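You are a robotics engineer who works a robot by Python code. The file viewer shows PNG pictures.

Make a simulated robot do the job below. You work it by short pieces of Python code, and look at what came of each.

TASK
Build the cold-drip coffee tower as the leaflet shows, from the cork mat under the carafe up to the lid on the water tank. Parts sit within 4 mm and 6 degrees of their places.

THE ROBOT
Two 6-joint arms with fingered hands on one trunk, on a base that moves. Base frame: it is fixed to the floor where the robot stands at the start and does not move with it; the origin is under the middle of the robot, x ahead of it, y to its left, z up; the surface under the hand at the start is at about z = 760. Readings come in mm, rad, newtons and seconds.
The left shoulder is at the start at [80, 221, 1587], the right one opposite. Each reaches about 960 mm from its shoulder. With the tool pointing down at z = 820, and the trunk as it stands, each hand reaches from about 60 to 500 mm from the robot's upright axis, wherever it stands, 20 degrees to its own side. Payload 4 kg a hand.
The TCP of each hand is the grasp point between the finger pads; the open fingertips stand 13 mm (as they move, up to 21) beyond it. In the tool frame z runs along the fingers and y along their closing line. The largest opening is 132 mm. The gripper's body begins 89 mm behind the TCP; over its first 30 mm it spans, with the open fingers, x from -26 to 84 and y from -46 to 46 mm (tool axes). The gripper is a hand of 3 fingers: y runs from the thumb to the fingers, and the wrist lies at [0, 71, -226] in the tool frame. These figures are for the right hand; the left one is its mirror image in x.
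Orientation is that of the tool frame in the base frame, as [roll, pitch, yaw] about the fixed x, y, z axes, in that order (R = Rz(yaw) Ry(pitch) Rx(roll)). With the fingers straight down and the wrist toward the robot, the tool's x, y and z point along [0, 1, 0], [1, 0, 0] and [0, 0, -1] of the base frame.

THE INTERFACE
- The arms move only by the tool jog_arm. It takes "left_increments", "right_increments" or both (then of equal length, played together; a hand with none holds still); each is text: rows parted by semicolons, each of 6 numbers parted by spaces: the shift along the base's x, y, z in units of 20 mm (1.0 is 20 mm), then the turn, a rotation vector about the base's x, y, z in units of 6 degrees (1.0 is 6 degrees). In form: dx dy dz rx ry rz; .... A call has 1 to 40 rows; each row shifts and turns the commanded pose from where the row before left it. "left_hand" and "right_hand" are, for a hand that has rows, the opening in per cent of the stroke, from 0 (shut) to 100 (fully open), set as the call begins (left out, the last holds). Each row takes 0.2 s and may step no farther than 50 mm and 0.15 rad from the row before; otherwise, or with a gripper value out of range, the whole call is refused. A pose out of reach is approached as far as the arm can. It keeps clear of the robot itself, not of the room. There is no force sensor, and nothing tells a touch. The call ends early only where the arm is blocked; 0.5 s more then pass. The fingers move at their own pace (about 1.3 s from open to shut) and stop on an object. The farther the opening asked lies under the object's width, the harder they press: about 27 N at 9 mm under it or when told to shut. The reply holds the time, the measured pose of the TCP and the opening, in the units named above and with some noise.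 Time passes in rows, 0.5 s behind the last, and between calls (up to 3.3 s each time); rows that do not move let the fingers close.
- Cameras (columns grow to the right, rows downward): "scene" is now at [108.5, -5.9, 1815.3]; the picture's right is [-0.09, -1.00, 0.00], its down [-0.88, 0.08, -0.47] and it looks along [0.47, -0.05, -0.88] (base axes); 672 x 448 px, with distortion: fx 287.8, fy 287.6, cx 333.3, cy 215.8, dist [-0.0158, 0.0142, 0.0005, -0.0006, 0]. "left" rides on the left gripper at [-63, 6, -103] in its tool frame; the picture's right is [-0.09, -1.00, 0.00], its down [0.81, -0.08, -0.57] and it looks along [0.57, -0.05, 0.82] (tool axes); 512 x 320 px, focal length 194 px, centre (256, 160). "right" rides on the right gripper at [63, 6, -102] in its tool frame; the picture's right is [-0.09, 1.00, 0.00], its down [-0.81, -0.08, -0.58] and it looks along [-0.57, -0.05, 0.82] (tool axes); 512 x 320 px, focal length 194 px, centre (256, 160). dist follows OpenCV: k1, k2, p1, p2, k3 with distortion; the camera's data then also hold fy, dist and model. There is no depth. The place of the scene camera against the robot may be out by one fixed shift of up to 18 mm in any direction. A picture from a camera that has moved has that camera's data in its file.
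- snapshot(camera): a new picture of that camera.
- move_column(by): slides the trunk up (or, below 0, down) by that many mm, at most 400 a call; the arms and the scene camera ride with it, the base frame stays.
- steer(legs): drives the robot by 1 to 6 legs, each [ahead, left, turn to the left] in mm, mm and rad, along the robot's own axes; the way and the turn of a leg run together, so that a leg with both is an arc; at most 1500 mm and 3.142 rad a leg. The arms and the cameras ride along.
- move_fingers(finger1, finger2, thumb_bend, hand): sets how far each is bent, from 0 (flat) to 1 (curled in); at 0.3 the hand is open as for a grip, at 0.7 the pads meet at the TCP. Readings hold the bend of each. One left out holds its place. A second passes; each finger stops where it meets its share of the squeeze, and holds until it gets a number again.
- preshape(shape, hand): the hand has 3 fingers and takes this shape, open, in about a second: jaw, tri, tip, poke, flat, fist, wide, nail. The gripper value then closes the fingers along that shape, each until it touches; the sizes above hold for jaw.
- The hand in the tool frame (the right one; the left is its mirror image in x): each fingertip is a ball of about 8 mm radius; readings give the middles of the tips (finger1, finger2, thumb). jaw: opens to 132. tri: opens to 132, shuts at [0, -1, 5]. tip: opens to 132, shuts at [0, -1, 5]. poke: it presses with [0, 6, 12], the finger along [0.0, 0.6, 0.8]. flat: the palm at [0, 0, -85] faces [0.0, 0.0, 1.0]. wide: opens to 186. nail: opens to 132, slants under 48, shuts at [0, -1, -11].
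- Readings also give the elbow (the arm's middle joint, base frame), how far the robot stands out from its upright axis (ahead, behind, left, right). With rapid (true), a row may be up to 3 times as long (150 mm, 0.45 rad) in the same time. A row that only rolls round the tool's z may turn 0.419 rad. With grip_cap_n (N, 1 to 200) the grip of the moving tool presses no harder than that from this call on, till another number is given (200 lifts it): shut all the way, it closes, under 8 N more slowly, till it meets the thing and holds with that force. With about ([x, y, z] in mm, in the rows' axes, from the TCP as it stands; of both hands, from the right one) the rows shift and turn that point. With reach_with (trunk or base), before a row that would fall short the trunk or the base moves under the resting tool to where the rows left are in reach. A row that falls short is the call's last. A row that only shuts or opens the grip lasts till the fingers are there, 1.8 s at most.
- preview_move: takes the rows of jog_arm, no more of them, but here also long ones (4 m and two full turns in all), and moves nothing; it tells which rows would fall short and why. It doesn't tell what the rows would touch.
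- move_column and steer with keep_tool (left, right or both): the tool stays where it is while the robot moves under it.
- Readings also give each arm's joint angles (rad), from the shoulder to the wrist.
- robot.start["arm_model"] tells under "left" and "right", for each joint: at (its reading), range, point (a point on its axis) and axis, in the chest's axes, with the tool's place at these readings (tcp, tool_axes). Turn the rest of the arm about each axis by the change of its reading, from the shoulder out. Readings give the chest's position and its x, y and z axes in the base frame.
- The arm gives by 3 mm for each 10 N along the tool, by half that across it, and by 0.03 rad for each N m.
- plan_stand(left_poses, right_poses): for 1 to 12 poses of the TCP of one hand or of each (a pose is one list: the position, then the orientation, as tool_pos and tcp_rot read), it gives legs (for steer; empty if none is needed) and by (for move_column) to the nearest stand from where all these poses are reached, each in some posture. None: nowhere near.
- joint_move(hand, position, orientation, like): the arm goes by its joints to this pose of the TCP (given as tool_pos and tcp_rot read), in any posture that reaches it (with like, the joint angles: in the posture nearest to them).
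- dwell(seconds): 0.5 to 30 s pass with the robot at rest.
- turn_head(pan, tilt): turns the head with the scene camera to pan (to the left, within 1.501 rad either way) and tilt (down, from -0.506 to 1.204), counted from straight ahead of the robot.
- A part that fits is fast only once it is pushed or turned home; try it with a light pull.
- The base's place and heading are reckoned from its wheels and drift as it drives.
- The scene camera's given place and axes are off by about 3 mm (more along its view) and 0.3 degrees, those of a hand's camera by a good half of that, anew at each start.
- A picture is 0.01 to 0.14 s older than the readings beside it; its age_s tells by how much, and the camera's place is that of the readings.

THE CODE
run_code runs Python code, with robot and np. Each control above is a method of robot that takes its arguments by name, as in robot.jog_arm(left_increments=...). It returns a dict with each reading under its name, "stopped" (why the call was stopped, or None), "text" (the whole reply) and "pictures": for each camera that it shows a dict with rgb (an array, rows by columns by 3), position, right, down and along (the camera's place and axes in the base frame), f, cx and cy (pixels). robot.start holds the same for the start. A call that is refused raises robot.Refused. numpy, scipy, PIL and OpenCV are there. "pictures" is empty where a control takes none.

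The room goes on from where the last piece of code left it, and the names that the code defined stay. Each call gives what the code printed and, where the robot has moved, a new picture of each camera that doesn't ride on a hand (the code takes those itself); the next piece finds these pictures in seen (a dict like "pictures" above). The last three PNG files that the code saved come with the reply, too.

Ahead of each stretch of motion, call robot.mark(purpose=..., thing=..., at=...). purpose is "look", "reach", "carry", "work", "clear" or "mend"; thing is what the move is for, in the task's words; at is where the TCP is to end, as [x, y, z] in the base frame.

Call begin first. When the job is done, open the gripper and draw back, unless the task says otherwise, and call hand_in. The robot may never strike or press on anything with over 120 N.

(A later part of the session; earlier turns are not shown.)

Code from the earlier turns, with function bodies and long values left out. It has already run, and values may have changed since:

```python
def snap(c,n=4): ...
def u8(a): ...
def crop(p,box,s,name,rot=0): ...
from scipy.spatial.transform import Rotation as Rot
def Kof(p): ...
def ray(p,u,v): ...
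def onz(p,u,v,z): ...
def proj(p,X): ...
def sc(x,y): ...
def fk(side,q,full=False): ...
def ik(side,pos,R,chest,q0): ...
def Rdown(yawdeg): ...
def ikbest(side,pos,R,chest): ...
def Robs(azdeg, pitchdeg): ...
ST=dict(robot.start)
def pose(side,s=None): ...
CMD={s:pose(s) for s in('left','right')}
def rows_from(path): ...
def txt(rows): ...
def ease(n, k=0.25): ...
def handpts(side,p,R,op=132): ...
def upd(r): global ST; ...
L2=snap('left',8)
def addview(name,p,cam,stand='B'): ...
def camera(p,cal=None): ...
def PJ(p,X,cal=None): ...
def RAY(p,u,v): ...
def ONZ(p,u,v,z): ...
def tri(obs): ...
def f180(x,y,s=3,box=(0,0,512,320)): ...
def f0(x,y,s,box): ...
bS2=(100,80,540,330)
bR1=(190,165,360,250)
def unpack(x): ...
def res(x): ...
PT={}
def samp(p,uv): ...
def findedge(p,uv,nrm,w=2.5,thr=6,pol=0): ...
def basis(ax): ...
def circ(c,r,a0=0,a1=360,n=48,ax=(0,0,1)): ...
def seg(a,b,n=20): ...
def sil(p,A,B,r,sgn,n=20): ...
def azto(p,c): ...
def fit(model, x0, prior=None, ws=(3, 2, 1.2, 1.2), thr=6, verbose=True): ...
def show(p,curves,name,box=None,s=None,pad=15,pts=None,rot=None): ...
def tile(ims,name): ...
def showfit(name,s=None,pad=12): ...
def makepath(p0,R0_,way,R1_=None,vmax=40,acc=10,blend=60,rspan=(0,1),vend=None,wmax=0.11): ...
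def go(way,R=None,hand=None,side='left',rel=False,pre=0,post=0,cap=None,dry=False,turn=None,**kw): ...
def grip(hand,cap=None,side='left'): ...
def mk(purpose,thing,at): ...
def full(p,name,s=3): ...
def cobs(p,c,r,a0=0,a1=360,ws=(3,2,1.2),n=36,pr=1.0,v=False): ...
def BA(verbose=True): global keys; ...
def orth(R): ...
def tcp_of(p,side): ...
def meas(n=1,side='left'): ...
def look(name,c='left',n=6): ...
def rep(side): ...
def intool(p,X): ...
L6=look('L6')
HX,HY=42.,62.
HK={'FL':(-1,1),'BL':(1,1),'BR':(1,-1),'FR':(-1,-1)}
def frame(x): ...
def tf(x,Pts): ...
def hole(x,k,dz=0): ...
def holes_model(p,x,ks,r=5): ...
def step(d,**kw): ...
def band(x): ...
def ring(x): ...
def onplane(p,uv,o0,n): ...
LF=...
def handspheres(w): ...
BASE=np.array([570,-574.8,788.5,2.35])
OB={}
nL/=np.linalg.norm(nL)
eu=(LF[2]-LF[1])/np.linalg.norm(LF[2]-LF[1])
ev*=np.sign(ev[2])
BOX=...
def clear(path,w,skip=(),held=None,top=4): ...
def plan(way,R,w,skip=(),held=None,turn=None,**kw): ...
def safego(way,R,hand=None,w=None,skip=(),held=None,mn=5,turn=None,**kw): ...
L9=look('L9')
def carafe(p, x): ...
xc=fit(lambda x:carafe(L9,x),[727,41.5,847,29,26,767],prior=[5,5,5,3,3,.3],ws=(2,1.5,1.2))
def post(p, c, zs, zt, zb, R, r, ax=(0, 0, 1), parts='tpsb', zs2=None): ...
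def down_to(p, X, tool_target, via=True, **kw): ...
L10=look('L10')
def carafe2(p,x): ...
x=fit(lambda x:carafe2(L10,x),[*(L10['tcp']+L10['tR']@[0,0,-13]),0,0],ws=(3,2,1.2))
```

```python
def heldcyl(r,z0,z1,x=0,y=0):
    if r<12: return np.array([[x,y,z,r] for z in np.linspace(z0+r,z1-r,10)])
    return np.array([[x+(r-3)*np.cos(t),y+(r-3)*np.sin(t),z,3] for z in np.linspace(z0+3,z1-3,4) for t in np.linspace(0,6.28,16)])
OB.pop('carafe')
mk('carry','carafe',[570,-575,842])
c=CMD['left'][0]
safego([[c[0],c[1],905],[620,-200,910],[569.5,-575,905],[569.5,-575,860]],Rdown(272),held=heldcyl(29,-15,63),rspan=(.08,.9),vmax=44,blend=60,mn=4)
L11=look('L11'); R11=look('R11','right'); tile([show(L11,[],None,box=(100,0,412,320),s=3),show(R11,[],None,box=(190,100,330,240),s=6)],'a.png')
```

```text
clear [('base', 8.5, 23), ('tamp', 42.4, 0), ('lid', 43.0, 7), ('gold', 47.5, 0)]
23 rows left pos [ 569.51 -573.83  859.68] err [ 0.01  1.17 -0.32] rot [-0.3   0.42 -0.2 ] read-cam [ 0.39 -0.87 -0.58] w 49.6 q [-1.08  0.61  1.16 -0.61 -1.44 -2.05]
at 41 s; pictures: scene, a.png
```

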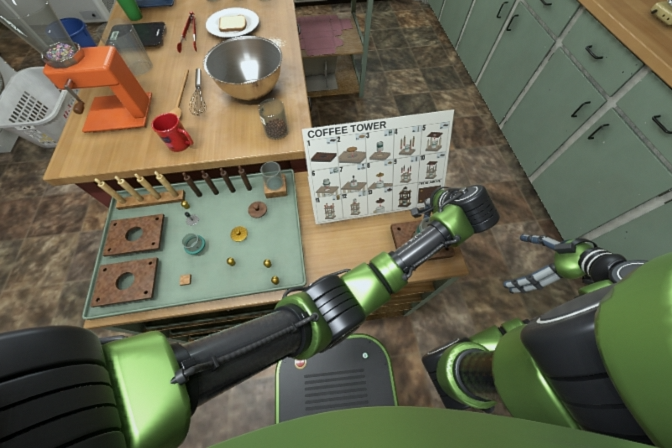

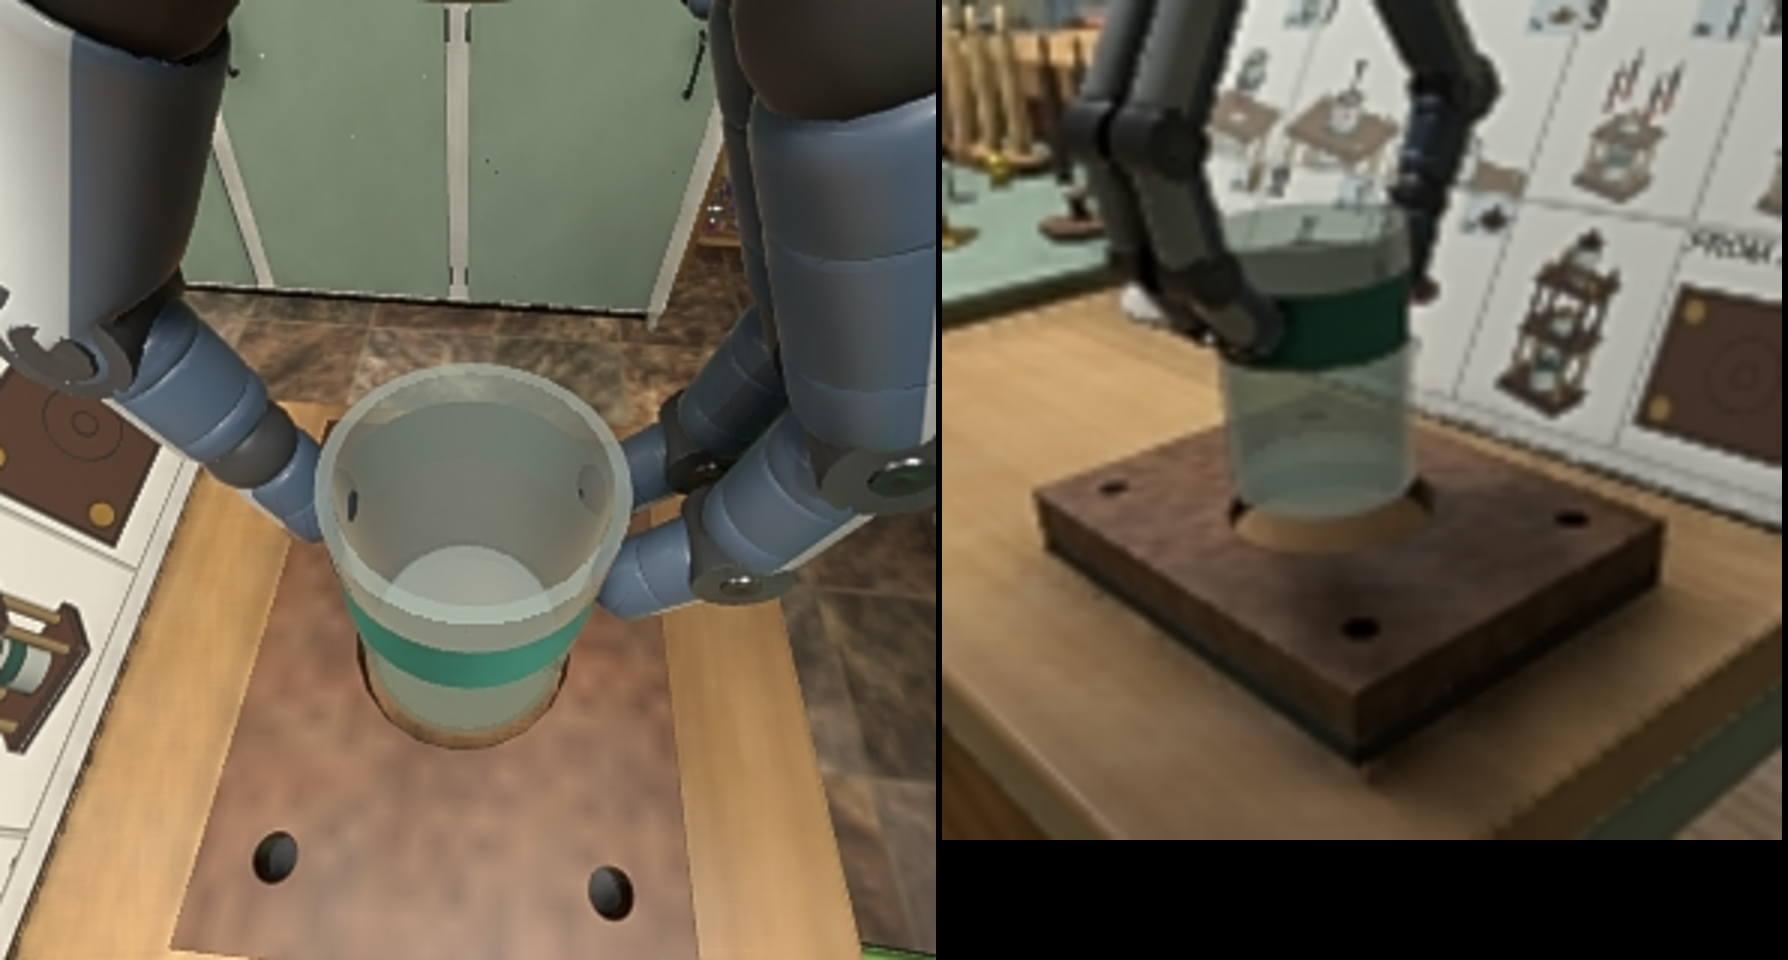

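```python
_camera=camera
def camera(p,cal=None):
    o,R=_camera(p,cal)
    if 'dp' in p: d=p['dp']; o=o+d[:3]; R=Rot.from_rotvec(np.radians(d[3:])).as_matrix()@R
    return o,R
def withdp(p,d):
    if 'sp' not in p: samp(p,np.zeros((1,2)))
    q=dict(p); q['dp']=np.array(d); return q
def lock(p,curves,ws=(3,2,1.2),pr=(1.2,1.2,1.2,.15,.15,.25),thr=6):
    def m(x): q=withdp(p,x); return [(q,c) for c in curves]
    d=fit(m,np.zeros(6),prior=pr,ws=ws,thr=thr); p['dp']=d
    if 'tcp0' not in p: p['tcp0'],p['tR0']=p['tcp'].copy(),p['tR'].copy()
    if p['cam']=='left':
        D=Rot.from_rotvec(np.radians(d[3:])).as_matrix(); o=np.array(p['position']); p['tcp']=o+d[:3]+D@(p['tcp0']-o); p['tR']=D@p['tR0']
    return d
def H(k,z=0,r=5.5,x=None,n=24): return tf(BASE if x is None else x,circ([HK[k][0]*HX,HK[k][1]*HY,z],r,n=n))
lock(L6,[H(k) for k in HK])
ab=fit(lambda x:[(L6,tf(BASE,seg([x[0],-10,0],[x[0],55,0]))),(L6,tf(BASE,seg([-x[0],10,0],[-x[0],55,0]))),(L6,tf(BASE,seg([-50,-x[1],0],[50,-x[1],0])))],[61,81],ws=(5,3,1.5)); showfit('a.png')
BA_,BB_=ab
def E(k,a=-1,b=1,z=0,x=None,ha=None,hb=None,n=16):
    ha=ha or BA_; hb=hb or BB_; x=BASE if x is None else x
    P0={'F':([-ha,a*hb,z],[-ha,b*hb,z]),'B':([ha,a*hb,z],[ha,b*hb,z]),'L':([a*ha,hb,z],[b*ha,hb,z]),'R':([a*ha,-hb,z],[b*ha,-hb,z])}[k]
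    return tf(x,seg(*P0,n))
lock(L11,[H('FL'),H('BL'),E('F',.2,.95),E('B',-.1,.95),E('L',-.9,.9),tf(BASE,circ([0,0,0],32.8,20,160))],ws=(4,3,2,1.2))
RB=lambda:[H('FL',r=5.2),H('FR',r=5.2),H('BR',r=5.2),E('B',-.95,-.1),E('L',-.95,-.2),tf(BASE,circ([0,0,0],32.8,190,290))]
lock(R11,RB(),ws=(2,1.5,1.2))
def car3(x):
    ax=np.array([x[3]/50,x[4]/50,1]); t=np.array(x[:3]); R_=x[5]; h=x[6]; b=t-ax*h; out=[]
    a=azto(L11,t); out+=[(L11,circ(t,R_,a+125,a+235,20,ax)),(L11,circ(t,R_-3,a+70,a+290,30,ax)),(L11,circ(b,R_,a-45,a+45,20,ax))]
    a=azto(R11,t); out+=[(R11,circ(b,R_,a-60,a+60,20,ax))]+[(R11,sil(R11,b+ax*5,b+ax*35,R_,s_,10)) for s_ in(-1,1)]+[(R11,circ(t,R_,a+100,a+230,12,ax))]
    return out
x=fit(car3,[*(L11['tcp']+L11['tR']@[-1,.8,-15]),0,0,29,78],ws=(3,2,1.2)); showfit('b.png')
bot=x[:3]-np.array([x[3]/50,x[4]/50,1])*x[6]; print('top',x[:3]-BASE[:3],'bottom',bot-BASE[:3],intool(L11,x[:3]))
```

```text
fit [-0.34  0.39 -0.42  0.01 -0.06  0.08] n 96 of 96 med px 0.1
fit [61.96 81.91] n 60 of 60 med px 0.1
fit [-0.8   0.01  0.72 -0.48  0.02  0.18] n 126 of 144 med px 0.2
fit [-0.52 -0.04 -0.46  0.05 -0.08 -0.04] n 129 of 152 med px 0.1
fit [ 568.23 -573.03  876.68   -0.68   -0.18   29.03   78.9 ] n 119 of 122 med px 0.14
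top [-1.77  1.77 88.18] bottom [-0.69  2.06  9.28] [ -1.44   0.71 -15.77]
at 41 s; pictures: a.png, b.png
```

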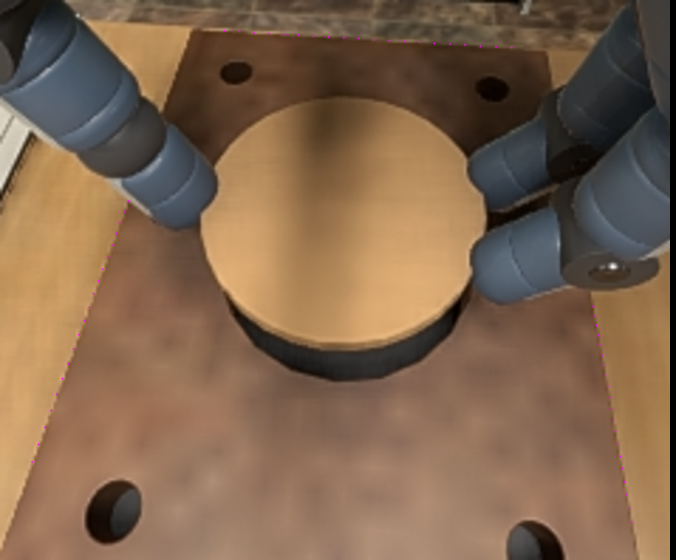

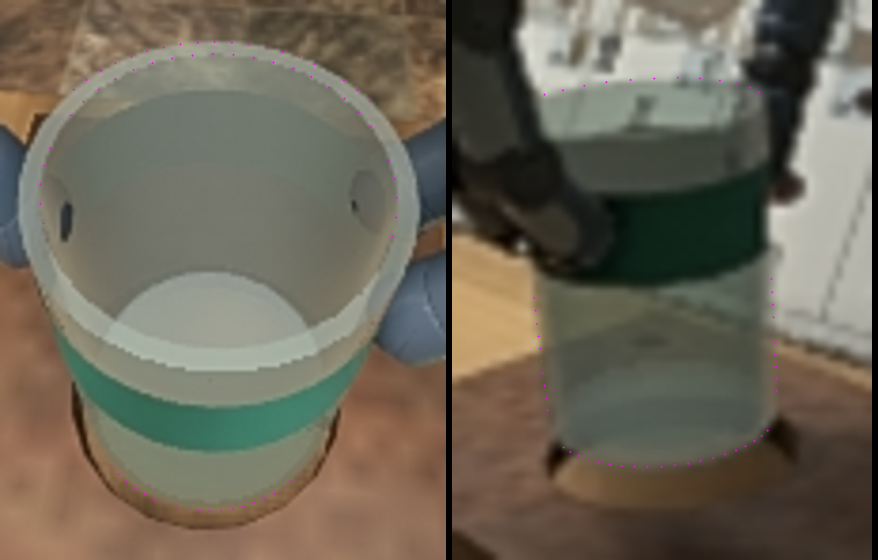

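```python
c=CMD['left'][0]
go([c+[.8,-2,-7],c+[.8,-2,-18.8]],rel=True,vmax=6,acc=4)
mk('clear','carafe',CMD['left'][0])
grip(60)
L12=look('L12'); R12=look('R12','right')
lock(L12,[H('FL'),H('BL'),E('F',.2,.95),E('B',-.1,.95),tf(BASE,circ([0,0,0],32.8,20,160))],ws=(4,3,2,1.2)); lock(R12,RB(),ws=(2,1.5,1.2))
def car4(x,L_,R_v):
    ax=np.array([x[3]/50,x[4]/50,1]); t=np.array(x[:3]); R_=29; b=t-ax*79; out=[]
    a=azto(L_,t); out+=[(L_,circ(t,R_,a+75,a+285,20,ax)),(L_,circ(t,R_-3,a+70,a+290,30,ax))]
    a=azto(R_v,t); out+=[(R_v,sil(R_v,b+ax*15,b+ax*45,R_,s_,10)) for s_ in(-1,1)]+[(R_v,circ(t,R_,a+100,a+230,12,ax))]
    return out
x=fit(lambda x:car4(x,L12,R12),[*(BASE[:3]+[0,0,70]),0,0],ws=(3,2,1.2),prior=[5,5,5,1,1]); print(x[:3]-BASE[:3]); showfit('a.png',pad=25)
```

```text
5 rows left pos [ 570.78 -576.81  842.35] err [0.48 0.19 1.15] rot [-0.46  0.47 -0.15] read-cam [0.92 0.11 0.05] w 49.6 q [-1.08  0.62  1.1  -0.62 -1.4  -2.02]
left pos [ 571.17 -577.89  841.72] err [ 0.87 -0.89  0.52] rot [-0.34  0.41 -0.16] read-cam [-0.37  0.99 -0.62] w 76.9 q [-1.08  0.62  1.09 -0.62 -1.39 -2.01]
[[-12.2, 46.7, 4.7], [12.0, 46.4, 4.8], [0.4, -48.3, 5.0]]
fit [-1.58  0.68 -0.69  0.04  0.02  0.13] n 125 of 128 med px 0.19
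fit [-0.72 -0.27 -0.38  0.04 -0.13 -0.01] n 152 of 152 med px 0.1
fit [ 569.86 -575.36  859.48    0.13   -0.66] n 79 of 82 med px 0.19
[-0.14 -0.56 70.98]
at 44 s; pictures: scene, a.png
```

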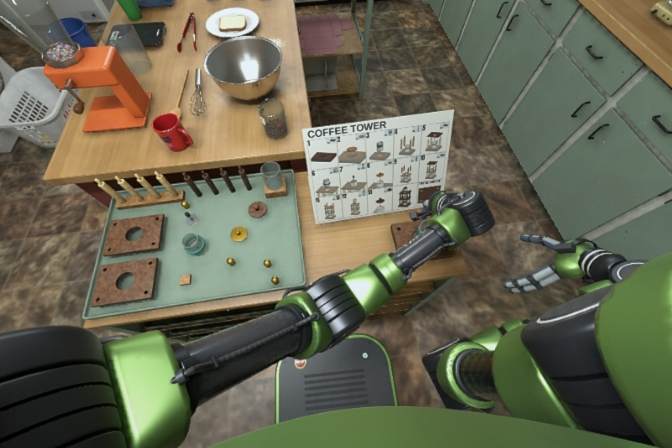

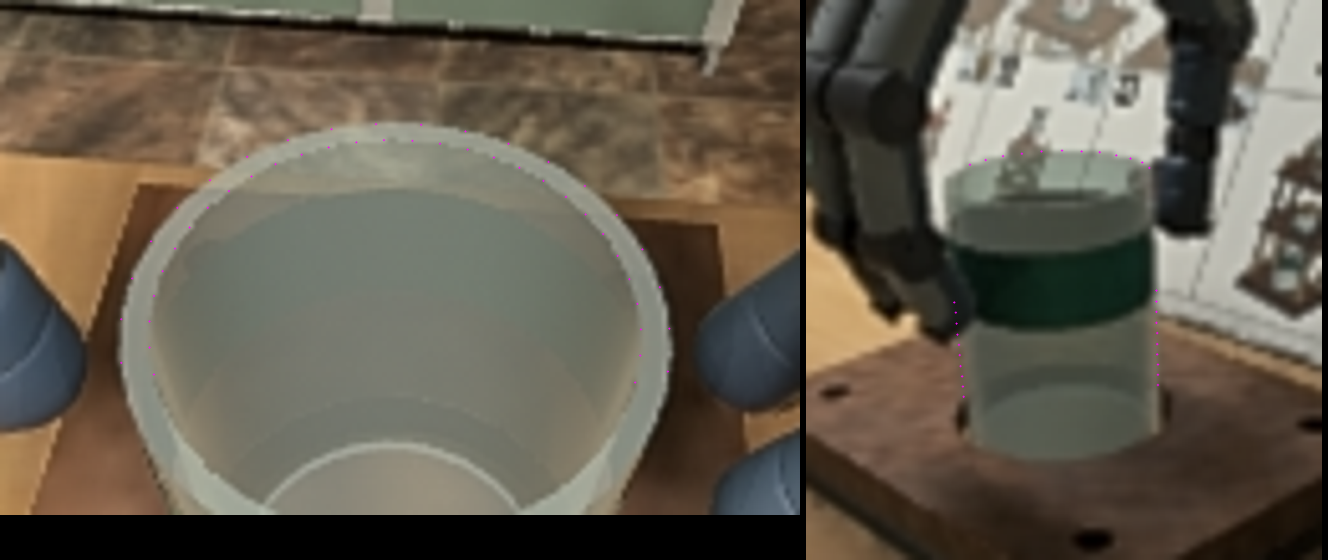

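```python
OB['carafe']=[(570,-575,29.5,780,860)]
def go2(way,R,hand,hand_after,w=None,skip=(),held=None,mn=5,turn=None,cap=None,**kw):
    # one path; the opening changes after the first rows (a second call) only if hand_after>0
    p0,R0_=CMD['left']; makepath.turn=turn; path=makepath(p0,R0_,way,R,**kw)
    return path
for k in OB:
    if k[0]=='L' or k[0]=='D': OB[k]=[(c[0],c[1],9 if c[2]>5 else 4,c[3],c[4]) for c in OB[k]]
mk('clear','carafe',[571,-577,885])
c=CMD['left'][0]
safego([[c[0],c[1],885]],None,skip=('base',),vmax=30,acc=14)
mk('reach','light post 1',[804,192,872])
safego([[600,-400,935],[690,-100,960],[804,192,960],[804,192,905]],Rdown(325),hand=30,rspan=(0,.85),vmax=47,blend=70)
L13=look('L13'); full(L13,'a.png')
```

```text
clear [('carafe', 9.2, 0), ('leaflet', 86.0, 0), ('table', 378.3, 0), ('cap4', 380.5, 0)]
4 rows left pos [ 571.54 -577.46  883.47] err [ 1.24 -0.46 -1.53] rot [-0.38  0.4  -0.12] read-cam [-0.34  1.26  0.93] w 76.8 q [-1.08  0.63  1.2  -0.61 -1.49 -2.08]
clear [('carafe', 12.5, 0), ('L4', 15.5, 22), ('L3', 21.1, 24), ('D1', 32.7, 24)]
24 rows left pos [805.44 193.99 905.18] err [1.44 1.99 0.18] rot [-0.25  0.07 -0.19] read-cam [-0.74 -1.19 -1.08] w 39.0 q [ 0.34  0.59  1.33 -0.39 -1.34 -2.54]
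at 51 s; pictures: scene, a.png
```

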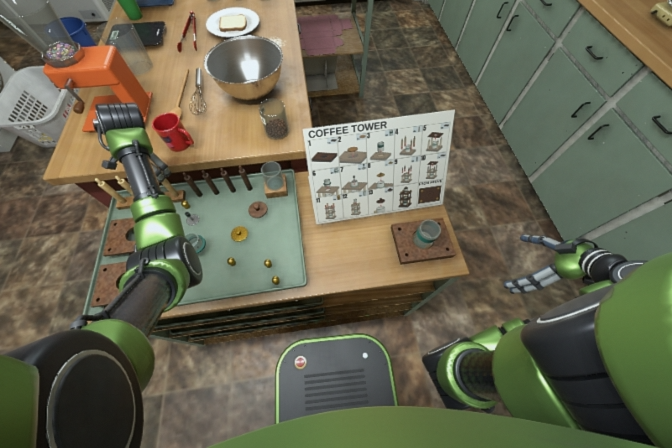

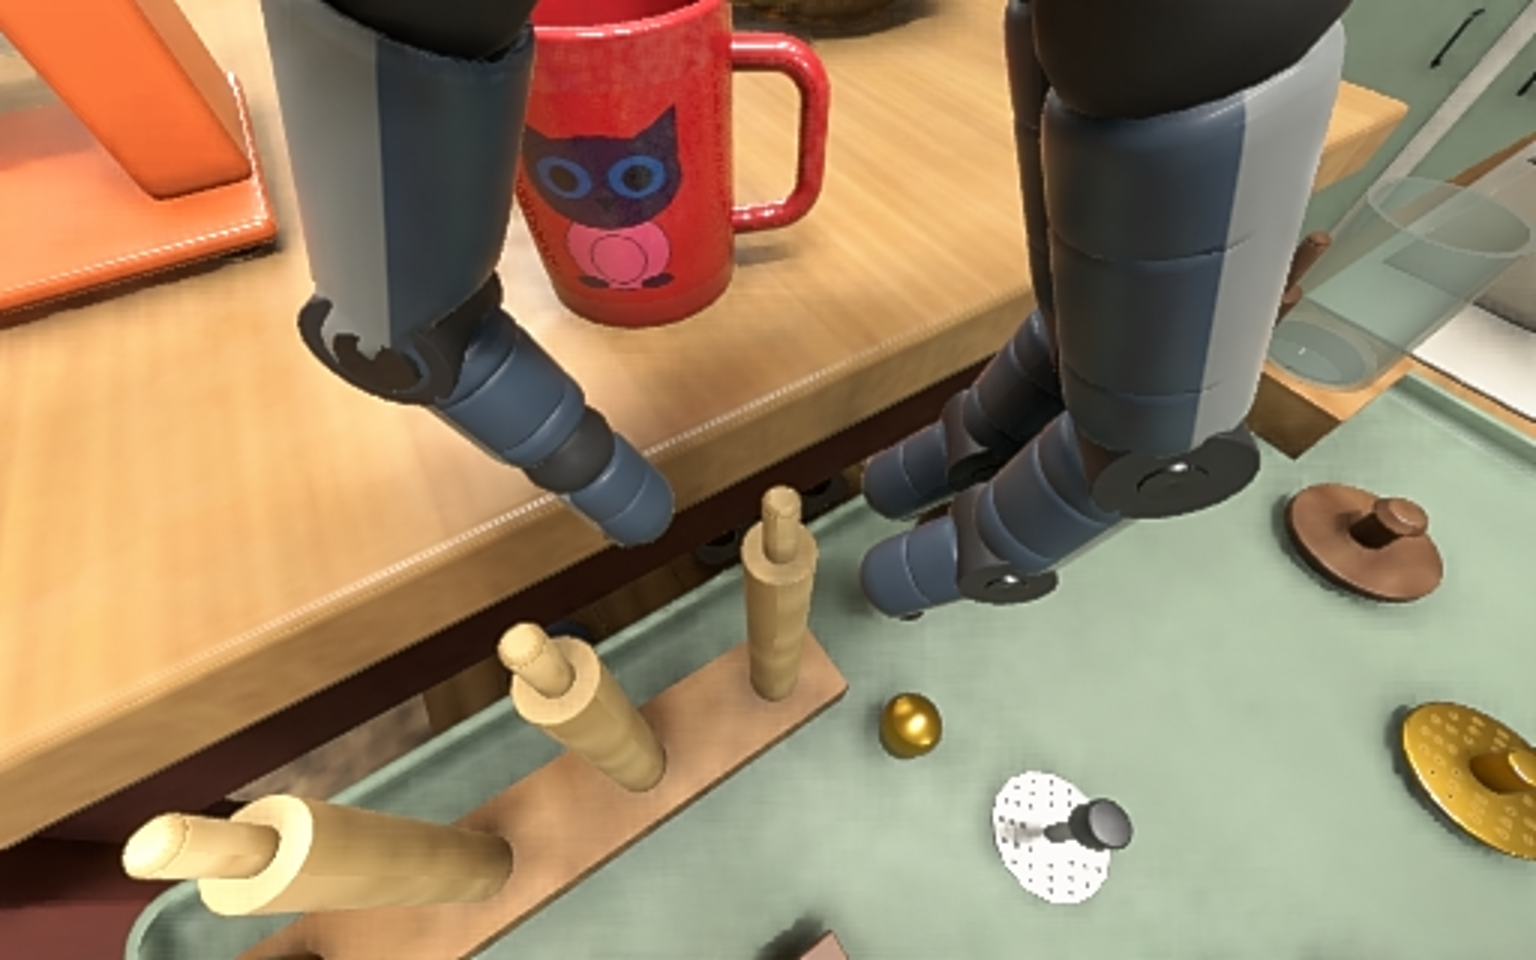

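```python
def postm(p,x,Lb,parts='tpsb',R=9,r=4):
    ax=np.array([x[3]/100,x[4]/100,1]) if len(x)>3 else (0,0,1)
    return post(p,x[:2],x[2],x[2]+22,x[2]-Lb,R,r,ax,parts)
res_={}
for k in('L4','L3','L2'):
    c=OB[k][0]; x=fit(lambda x:postm(L13,x[:3],x[3]),[c[0],c[1],885.4,101.4],prior=[5,5,1,3],ws=(4,3,2,1.2)); res_[k]=x
    if k=='L4': showfit('a.png')
x=res_['L4']; print(intool(L13,x[:3]))
```

```text
fit [805.12 191.6  885.88 102.46] n 85 of 90 med px 0.11
fit [802.33 247.21 885.36 102.53] n 83 of 90 med px 0.13
fit [798.97 302.5  885.97 101.72] n 90 of 90 med px 0.11
[ 1.08  2.07 19.31]
at 51 s; pictures: a.png
```

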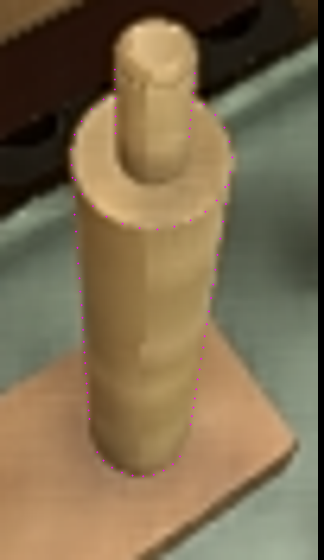

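```python
LB=102.
down_to(L13,x[:3],[0,2,-13])
grip(0,cap=12)
L14=look('L14')
x=fit(lambda x:postm(L14,x,LB),[*(L14['tcp']+L14['tR']@[0,2,-13]),0,0],prior=[5,5,2,3,3],ws=(4,3,2,1.2)); print(intool(L14,x[:3]))
show(L14,[m[1] for m in fit.last[0]],'a.png',pad=50)
```

```text
d [  0.81  -0.82 -32.31]
5 rows left pos [805.04 191.74 871.39] err [ 0.23  0.56 -1.3 ] rot [-0.29  0.07 -0.17] read-cam [ 0.66 -0.64  1.21] w 39.0 q [ 0.34  0.57  1.26 -0.4  -1.26 -2.51]
left pos [804.94 191.71 871.2 ] err [ 0.13  0.53 -1.49] rot [-0.3   0.07 -0.19] read-cam [ 0.66 -0.71  1.2 ] w 8.5 q [ 0.34  0.57  1.26 -0.4  -1.26 -2.51]
[[-11.4, 15.3, 5.0], [12.1, 9.6, 5.2], [-0.4, -10.9, 4.3]]
fit [801.68 188.91 885.71  -2.84  -2.71] n 81 of 90 med px 0.19
[ -1.02   4.24 -14.49]
at 54 s; pictures: scene, a.png
```

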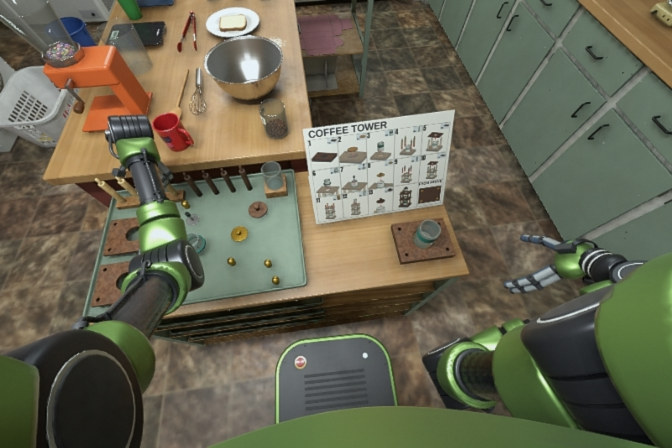

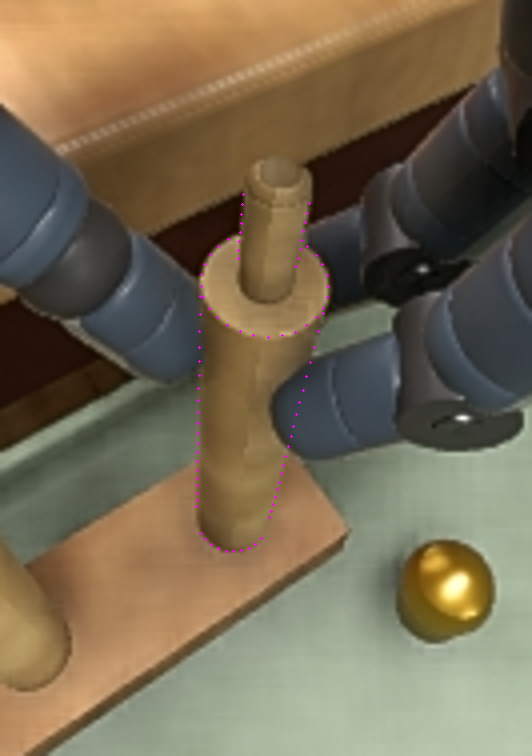

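```python
OB.pop('L4'); BOX['rack']=([800.5,274,775,3.3],[15,102,8.5])
h=hole(BASE,'BL'); mk('carry','light post 1',[h[0],h[1],876])
c=CMD['left'][0]; YP=252
tgt=h-Rdown(YP)@[0,1,0]; 
safego([[c[0],c[1],965],[660,-80,975],[615,-400,975],[tgt[0],tgt[1],960],[tgt[0],tgt[1],901]],Rdown(YP),held=heldcyl(9,-14,101,0,2),skip=('rack',),rspan=(.1,.9),vmax=46,blend=[45,70,70,40])
L15=look('L15'); R15=look('R15','right'); tile([show(L15,[],None,box=(120,0,392,320),s=3),show(R15,[],None,box=(200,110,320,250),s=7)],'a.png')
```

```text
clear [('base', 11.5, 27), ('L3', 17.2, 0), ('D1', 22.1, 7), ('cap1', 31.9, 2)]
27 rows left pos [ 612.52 -512.46  900.54] err [ 2.15 -1.02 -0.46] rot [-0.08  0.19  0.18] read-cam [-0.12  1.66  0.26] w 7.9 q [-0.93  0.49  1.48 -0.39 -1.38 -2.56]
at 61 s; pictures: scene, a.png
```

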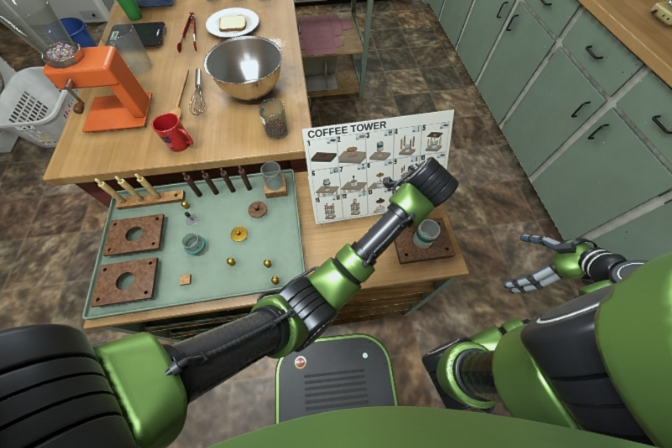

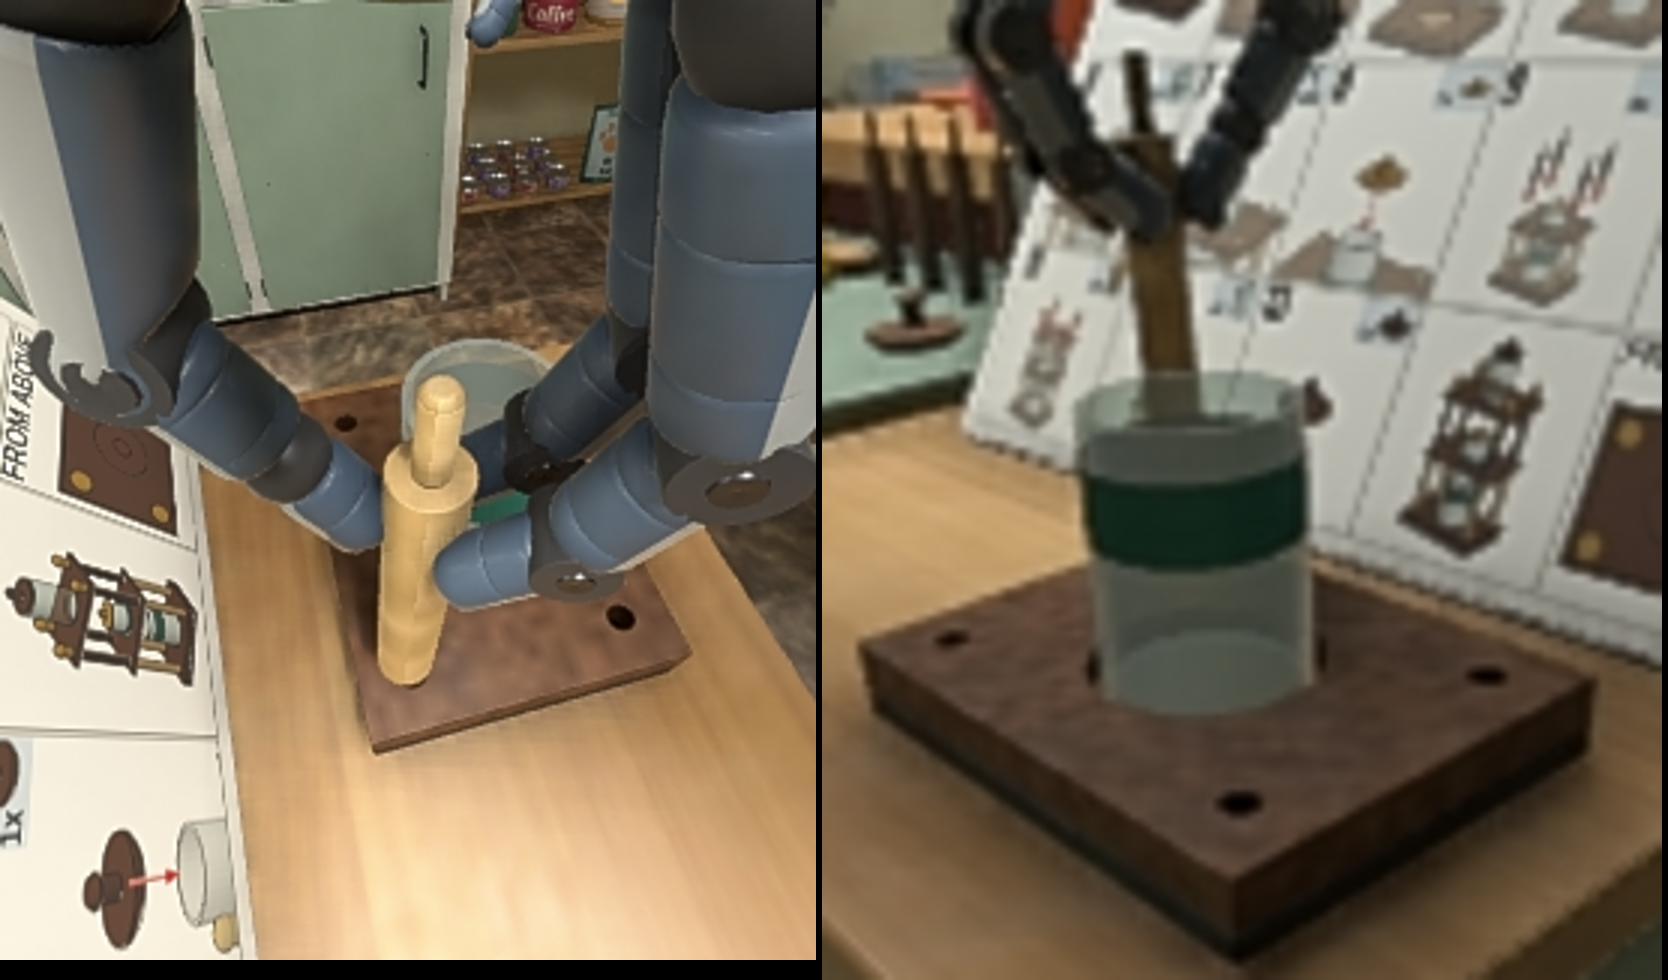

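```python
RB=lambda:[H('FL',r=5.2),H('FR',r=5.2),H('BR',r=5.2),E('B',-.95,-.45),E('L',-.95,.1),E('F',-.9,.9),E('R',-.9,.9)]
lock(L15,[H('FL'),H('BR'),E('B',.1,.95),E('L',-.9,.9),E('R',.3,.9),E('F',.6,.95,n=6)],ws=(4,3,2,1.2),pr=(1.2,1.2,1,.12,.12,.2)); lock(R15,RB(),ws=(2,1.5,1.2))
show(L15,[H('FL'),H('BR'),H('BL'),E('B',.1,.95),E('L',-.9,.9),E('R',.3,.9)],'b.png')
def postR(p,x,z0,z1,Lb,tops=True):
    ax=np.array([x[3]/100,x[4]/100,1]); A=lambda dz:np.array(x[:3])+ax*dz
    out=[(p,sil(p,A(z0),A(z1),9,s_,12)) for s_ in(-1,1)]
    if tops: out+=[(p,sil(p,A(4),A(18),4,s_,6)) for s_ in(-1,1)]+[(p,circ(A(22),3.3,azto(p,x)-50,azto(p,x)+50,4))]
    return out
x0=[*(L15['tcp']+L15['tR']@[-1,4,-14.5]),0,0]
x1=fit(lambda x:postm(L15,x,LB),x0,prior=[5,5,1.5,5,5],ws=(5,3,2,1.2))
x=fit(lambda x:postm(L15,x,LB)+postR(R15,x,-58,-30,LB),x1,prior=[5,5,2,5,5],ws=(2,1.5,1.2)); showfit('a.png')
for y in(x1,x):
    ax=np.array([y[3]/100,y[4]/100,1]); print('tool',intool(L15,y[:3]),'foot-hole',y[:3]-ax*LB-h,'tip-hole',y[:3]-ax*(LB+12)-h,'lean deg',np.degrees(y[3:]/100))
```

```text
fit [-0.39  0.56 -0.09  0.04  0.33 -0.17] n 100 of 102 med px 0.16
fit [ 0.02  0.61 -0.63  0.04 -0.05 -0.04] n 136 of 136 med px 0.1
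fit [ 607.95 -510.18  915.02   -4.58   -0.64] n 83 of 90 med px 0.18
fit [ 608.01 -509.91  915.44   -4.53   -0.52] n 123 of 130 med px 0.2
tool [ -0.43   3.87 -14.5 ] foot-hole [ 3.19  1.61 24.52] tip-hole [ 3.74  1.69 12.52] lean deg [-2.62 -0.37]
tool [ -0.7    3.89 -14.92] foot-hole [ 3.21  1.75 24.94] tip-hole [ 3.76  1.81 12.94] lean deg [-2.6 -0.3]
at 61 s; pictures: b.png, a.png
```

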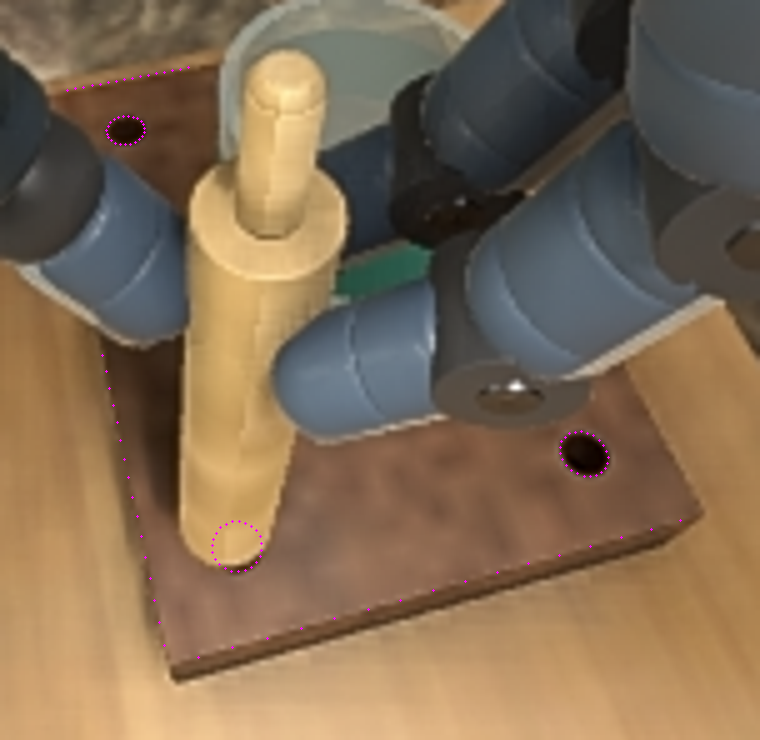

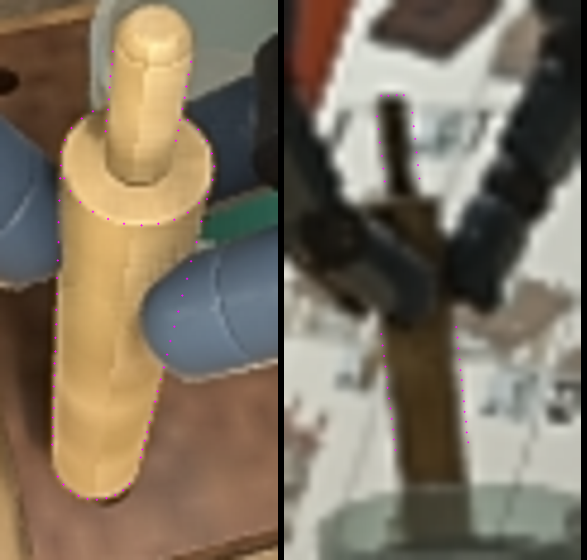

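```python
def rot_to(a,b=(0,0,1)):
    a=np.array(a,float)/np.linalg.norm(a); b=np.array(b,float); v=np.cross(a,b); s=np.linalg.norm(v)
    return Rot.from_rotvec(v/max(s,1e-12)*np.arctan2(s,a@b)).as_matrix()
def align(p,pt,D,target,then=None,**kw):
    # turn the held part by D about its point pt and bring that point to target
    d=np.array(target)+D@(p['tcp']-pt)-p['tcp']; c,Rc=CMD['left']; print('shift',d,'turn',np.degrees(Rot.from_matrix(D).as_rotvec()))
    kw.setdefault('vmax',6); kw.setdefault('acc',4)
    return go([c+d],D@Rc,rel=True,**kw)
ax=np.array([x[3]/100,x[4]/100,1]); foot=x[:3]-ax*LB
align(L15,foot,rot_to(ax),h+[0,0,17])
L16=look('L16'); R16=look('R16','right')
lock(L16,[H('FL'),H('BR'),E('B',.1,.95),E('L',-.9,.9),E('R',.3,.9)],ws=(4,3,2,1.2),pr=(1.2,1.2,1,.15,.15,.2)); lock(R16,RB(),ws=(2,1.5,1.2))
x=fit(lambda x:postm(L16,x,LB)+postR(R16,x,-50,-30,LB),[*(h+[0,0,17+LB]),0,0],prior=[5,5,2,5,5],ws=(3,2,1.5,1.2)); showfit('a.png')
ax=np.array([x[3]/100,x[4]/100,1]); print('tool',intool(L16,x[:3]),'foot-hole',x[:3]-ax*LB-h,'lean deg',np.degrees(x[3:]/100))
```

```text
shift [ 0.73 -1.3  -7.96] turn [-0.3   2.59  0.  ]
3 rows left pos [ 613.55 -513.33  892.79] err [ 2.45 -0.59 -0.25] rot [-0.01  0.41 -0.23] read-cam [-0.75  0.13 -0.39] w 7.9 q [-0.91  0.51  1.44 -0.34 -1.39 -2.57]
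fit [-0.21  1.05  0.18 -0.05  0.44  0.03] n 93 of 96 med px 0.14
fit [ 0.25  0.51 -0.63  0.05 -0.03 -0.02] n 136 of 136 med px 0.1
fit [ 610.06 -510.4   908.33    0.58   -0.  ] n 125 of 130 med px 0.19
tool [ -0.73   3.86 -14.98] foot-hole [ 0.04  0.74 17.83] lean deg [ 0.33 -0.  ]
at 62 s; pictures: scene, a.png
```

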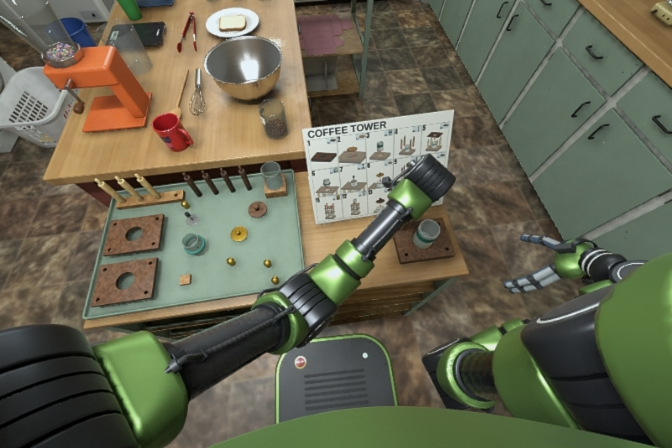

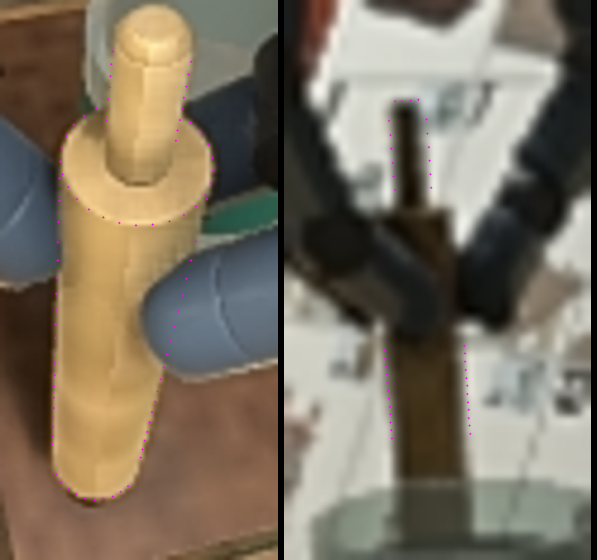

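```python
c=CMD['left'][0]
go([c+[0,-.6,-3],c+[0,-.6,-20]],rel=True,vmax=5,acc=3)
L17=look('L17'); R17=look('R17','right')
lock(L17,[H('FL'),H('BR'),E('B',.1,.95),E('L',-.9,.9),E('R',.3,.9)],ws=(4,3,2,1.2),pr=(1.2,1.2,1,.15,.15,.2)); lock(R17,RB(),ws=(2,1.5,1.2))
x=fit(lambda x:postm(L17,x,LB)+postR(R17,x,-40,-30,LB),[*(h+[0,0,LB]),0,0],prior=[5,5,2,5,5],ws=(3,2,1.5,1.2)); showfit('a.png')
ax=np.array([x[3]/100,x[4]/100,1]); print('tool',intool(L17,x[:3]),'foot-hole',x[:3]-ax*LB-h,'lean deg',np.degrees(x[3:]/100))
```

```text
6 rows left pos [ 612.99 -513.27  873.81] err [1.89 0.07 0.77] rot [-0.13  0.38 -0.15] read-cam [0.01 0.57 0.49] w 8.0 q [-0.91  0.5   1.4  -0.34 -1.34 -2.55]
fit [ 0.48 -0.    0.64 -0.03  0.49 -0.14] n 94 of 96 med px 0.19
fit [ 0.14  0.47 -0.65  0.04 -0.02 -0.05] n 136 of 136 med px 0.1
fit [ 610.05 -511.1   890.37    1.08    0.46] n 123 of 130 med px 0.2
tool [ -0.9    3.83 -15.57] foot-hole [-0.48 -0.43 -0.13] lean deg [0.62 0.26]
at 63 s; pictures: scene, a.png
```

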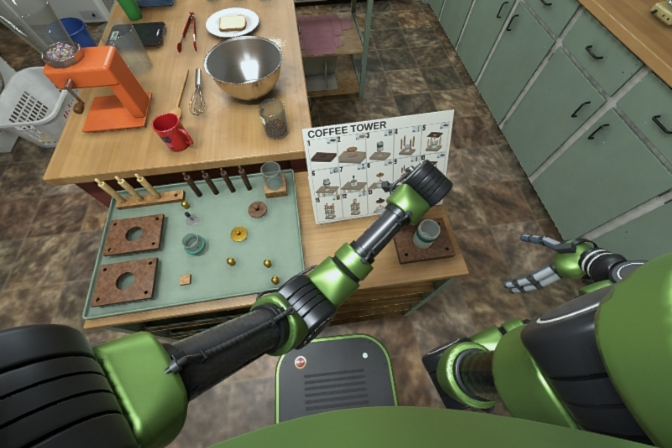

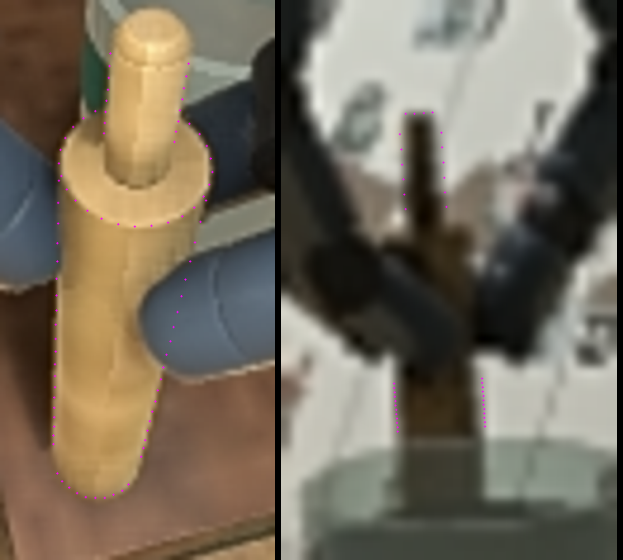

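```python
mk('clear','light post 1',CMD['left'][0])
grip(30)
L18=look('L18'); R18=look('R18','right')
lock(L18,[H('FL'),H('BR'),E('B',.1,.95),E('L',-.9,.9),E('R',.3,.9)],ws=(4,3,2,1.2),pr=(1.2,1.2,1,.15,.15,.2)); lock(R18,RB(),ws=(2,1.5,1.2))
x=fit(lambda x:postm(L18,x,LB)+postR(R18,x,-30,-5,LB),[*(h+[0,0,LB]),0,0],prior=[5,5,2,5,5],ws=(3,2,1.5,1.2)); showfit('a.png')
ax=np.array([x[3]/100,x[4]/100,1]); print('top-hole',x[:3]-h,'foot-hole',x[:3]-ax*LB-h,'lean deg',np.degrees(x[3:]/100))
```

```text
left pos [ 611.62 -514.84  874.03] err [ 0.52 -1.51  0.98] rot [-0.13  0.43 -0.22] read-cam [ 1.48  2.04 -1.83] w 40.4 q [-0.91  0.49  1.4  -0.34 -1.33 -2.55]
[[-11.9, 28.3, 4.4], [12.0, 27.4, 5.3], [0.1, -29.0, 4.6]]
fit [-0.    1.44 -0.65  0.1  -0.   -0.05] n 86 of 96 med px 0.18
fit [ 0.21  0.45 -0.48  0.05 -0.02 -0.01] n 136 of 136 med px 0.1
fit [ 609.08 -510.96  890.61   -0.03    0.42] n 128 of 130 med px 0.2
top-hole [ -0.34   0.17 102.11] foot-hole [-0.31 -0.26  0.11] lean deg [-0.02  0.24]
at 65 s; pictures: scene, a.png
```

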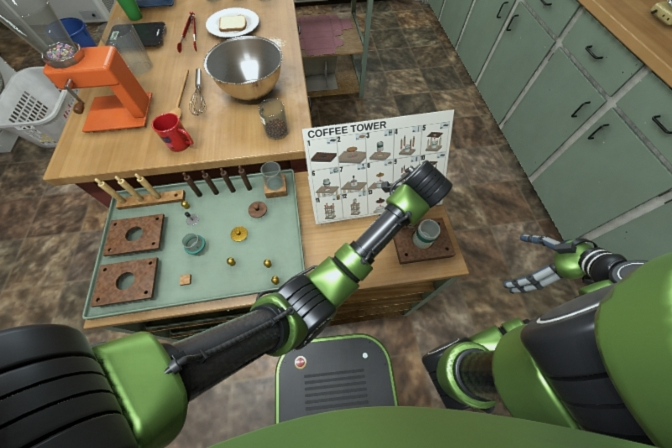

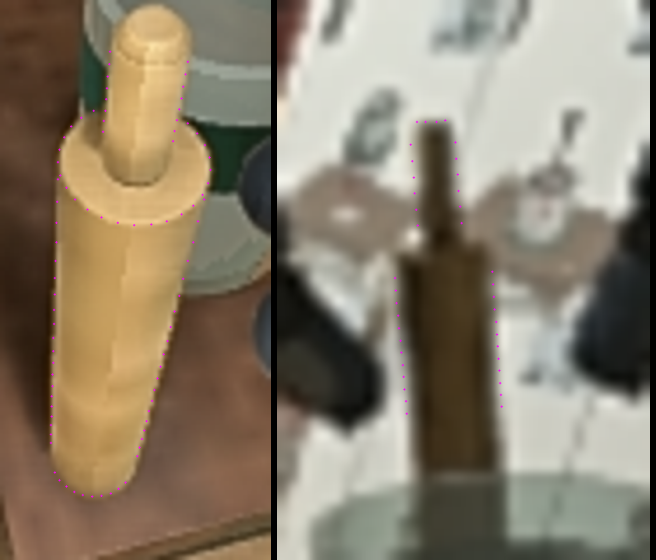

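```python
def addpost(name,h,Lb): OB[name]=[(h[0],h[1],9,h[2],h[2]+Lb),(h[0],h[1],4,h[2]+Lb,h[2]+Lb+22)]
addpost('pBL',h,LB)
NV=[18]
def lk(c='left',n=6): NV[0]+=1; return look('%s%d'%(c[0].upper(),NV[0]),c,n)
def reach_post(k,thing,yaw,zs,Lb,zup,zfly=None,hand=30,via=((660,-200),)):
    c=CMD['left'][0]; t=OB[k][0]; zfly=zfly or max(zup,zs+70)
    mk('reach',thing,[t[0],t[1],zs-13]); R=Rdown(yaw); xy=np.array(t[:2])-(R@[0,3.5,0])[:2]
    safego([[c[0],c[1],zup]]+[[v[0],v[1],(zup+zfly)/2] for v in via]+[[xy[0],xy[1],zfly],[xy[0],xy[1],zs+20]],R,hand=hand,rspan=(.1,.88),vmax=47,blend=[22]+[70]*len(via)+[45],skip=('base','rack'))
    V=lk(); x=fit(lambda x:postm(V,x,Lb),[t[0],t[1],zs],prior=[5,5,1],ws=(5,3,2,1.2)); print('in tool',intool(V,x)); show(V,[m[1] for m in fit.last[0]],'a.png',pad=50,s=4)
    return V,x
V,x=reach_post('L3','light post 2',327,885.5,LB,958)
```

```text
clear [('pBL', 10.7, 2), ('L3', 15.1, 28), ('L2', 19.8, 28), ('carafe', 23.9, 0)]
28 rows left pos [804.5  248.95 904.61] err [ 1.6  -0.52 -0.89] rot [-0.54 -0.04 -0.35] read-cam [1.1  0.85 1.49] w 40.5 q [ 0.43  0.66  1.21 -0.36 -1.27 -2.58]
fit [800.99 245.12 884.51] n 88 of 90 med px 0.19
in tool [-0.94  4.98 20.13]
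at 71 s; pictures: scene, a.png
```

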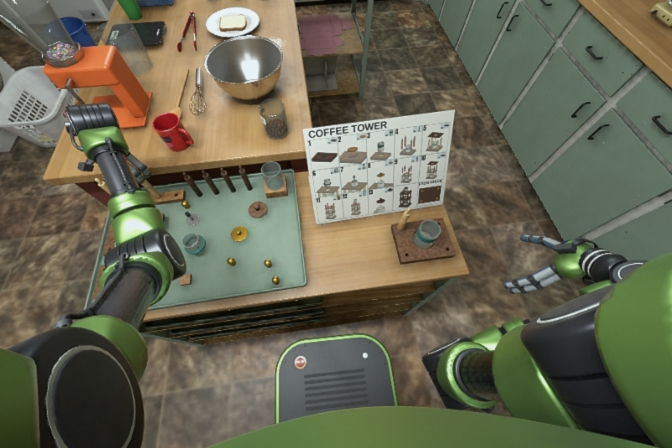

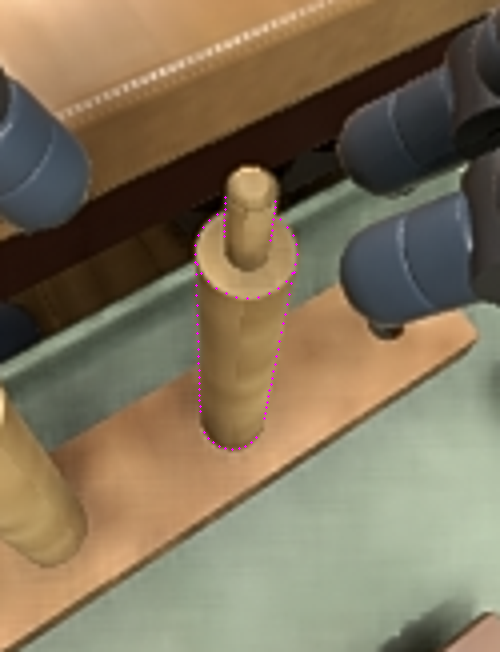

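```python
def grasp_post(V,x,Lb,tt=(.5,3.8,-13),cap=12):
    down_to(V,x[:3],tt); grip(0,cap=cap)
    V=lk(); x=fit(lambda x:postm(V,x,Lb),[*(V['tcp']+V['tR']@np.array(tt)),0,0],prior=[5,5,1.5,5,5],ws=(4,3,2,1.2))
    ax=np.array([x[3]/100,x[4]/100,1]); ax/=np.linalg.norm(ax); HELD['top']=intool(V,x[:3]); HELD['ax']=ax@V['tR']
    print('in tool',HELD,'lean',np.degrees(x[3:]/100)); show(V,[m[1] for m in fit.last[0]],'a.png',pad=50,s=4)
HELD={}
grasp_post(V,x,LB)
```

```text
d [ -1.83  -0.51 -33.13]
5 rows left pos [801.6  248.26 871.09] err [ 0.53 -0.71 -1.28] rot [-0.51 -0.02 -0.28] read-cam [0.4  1.04 0.61] w 40.5 q [ 0.43  0.63  1.16 -0.37 -1.2  -2.55]
left pos [801.67 248.2  870.69] err [ 0.6  -0.77 -1.68] rot [-0.54 -0.   -0.29] read-cam [0.33 1.   0.61] w 8.9 q [ 0.43  0.63  1.16 -0.37 -1.2  -2.55]
[[-11.8, 14.3, 5.5], [12.0, 9.6, 4.6], [0.4, -11.6, 3.0]]
fit [799.25 246.41 884.53  -2.34   0.57] n 81 of 90 med px 0.13
in tool {'top': array([ -0.97,   2.93, -13.83]), 'ax': array([-0.02,  0.02, -1.  ])} lean [-1.34  0.33]
at 75 s; pictures: scene, a.png
```

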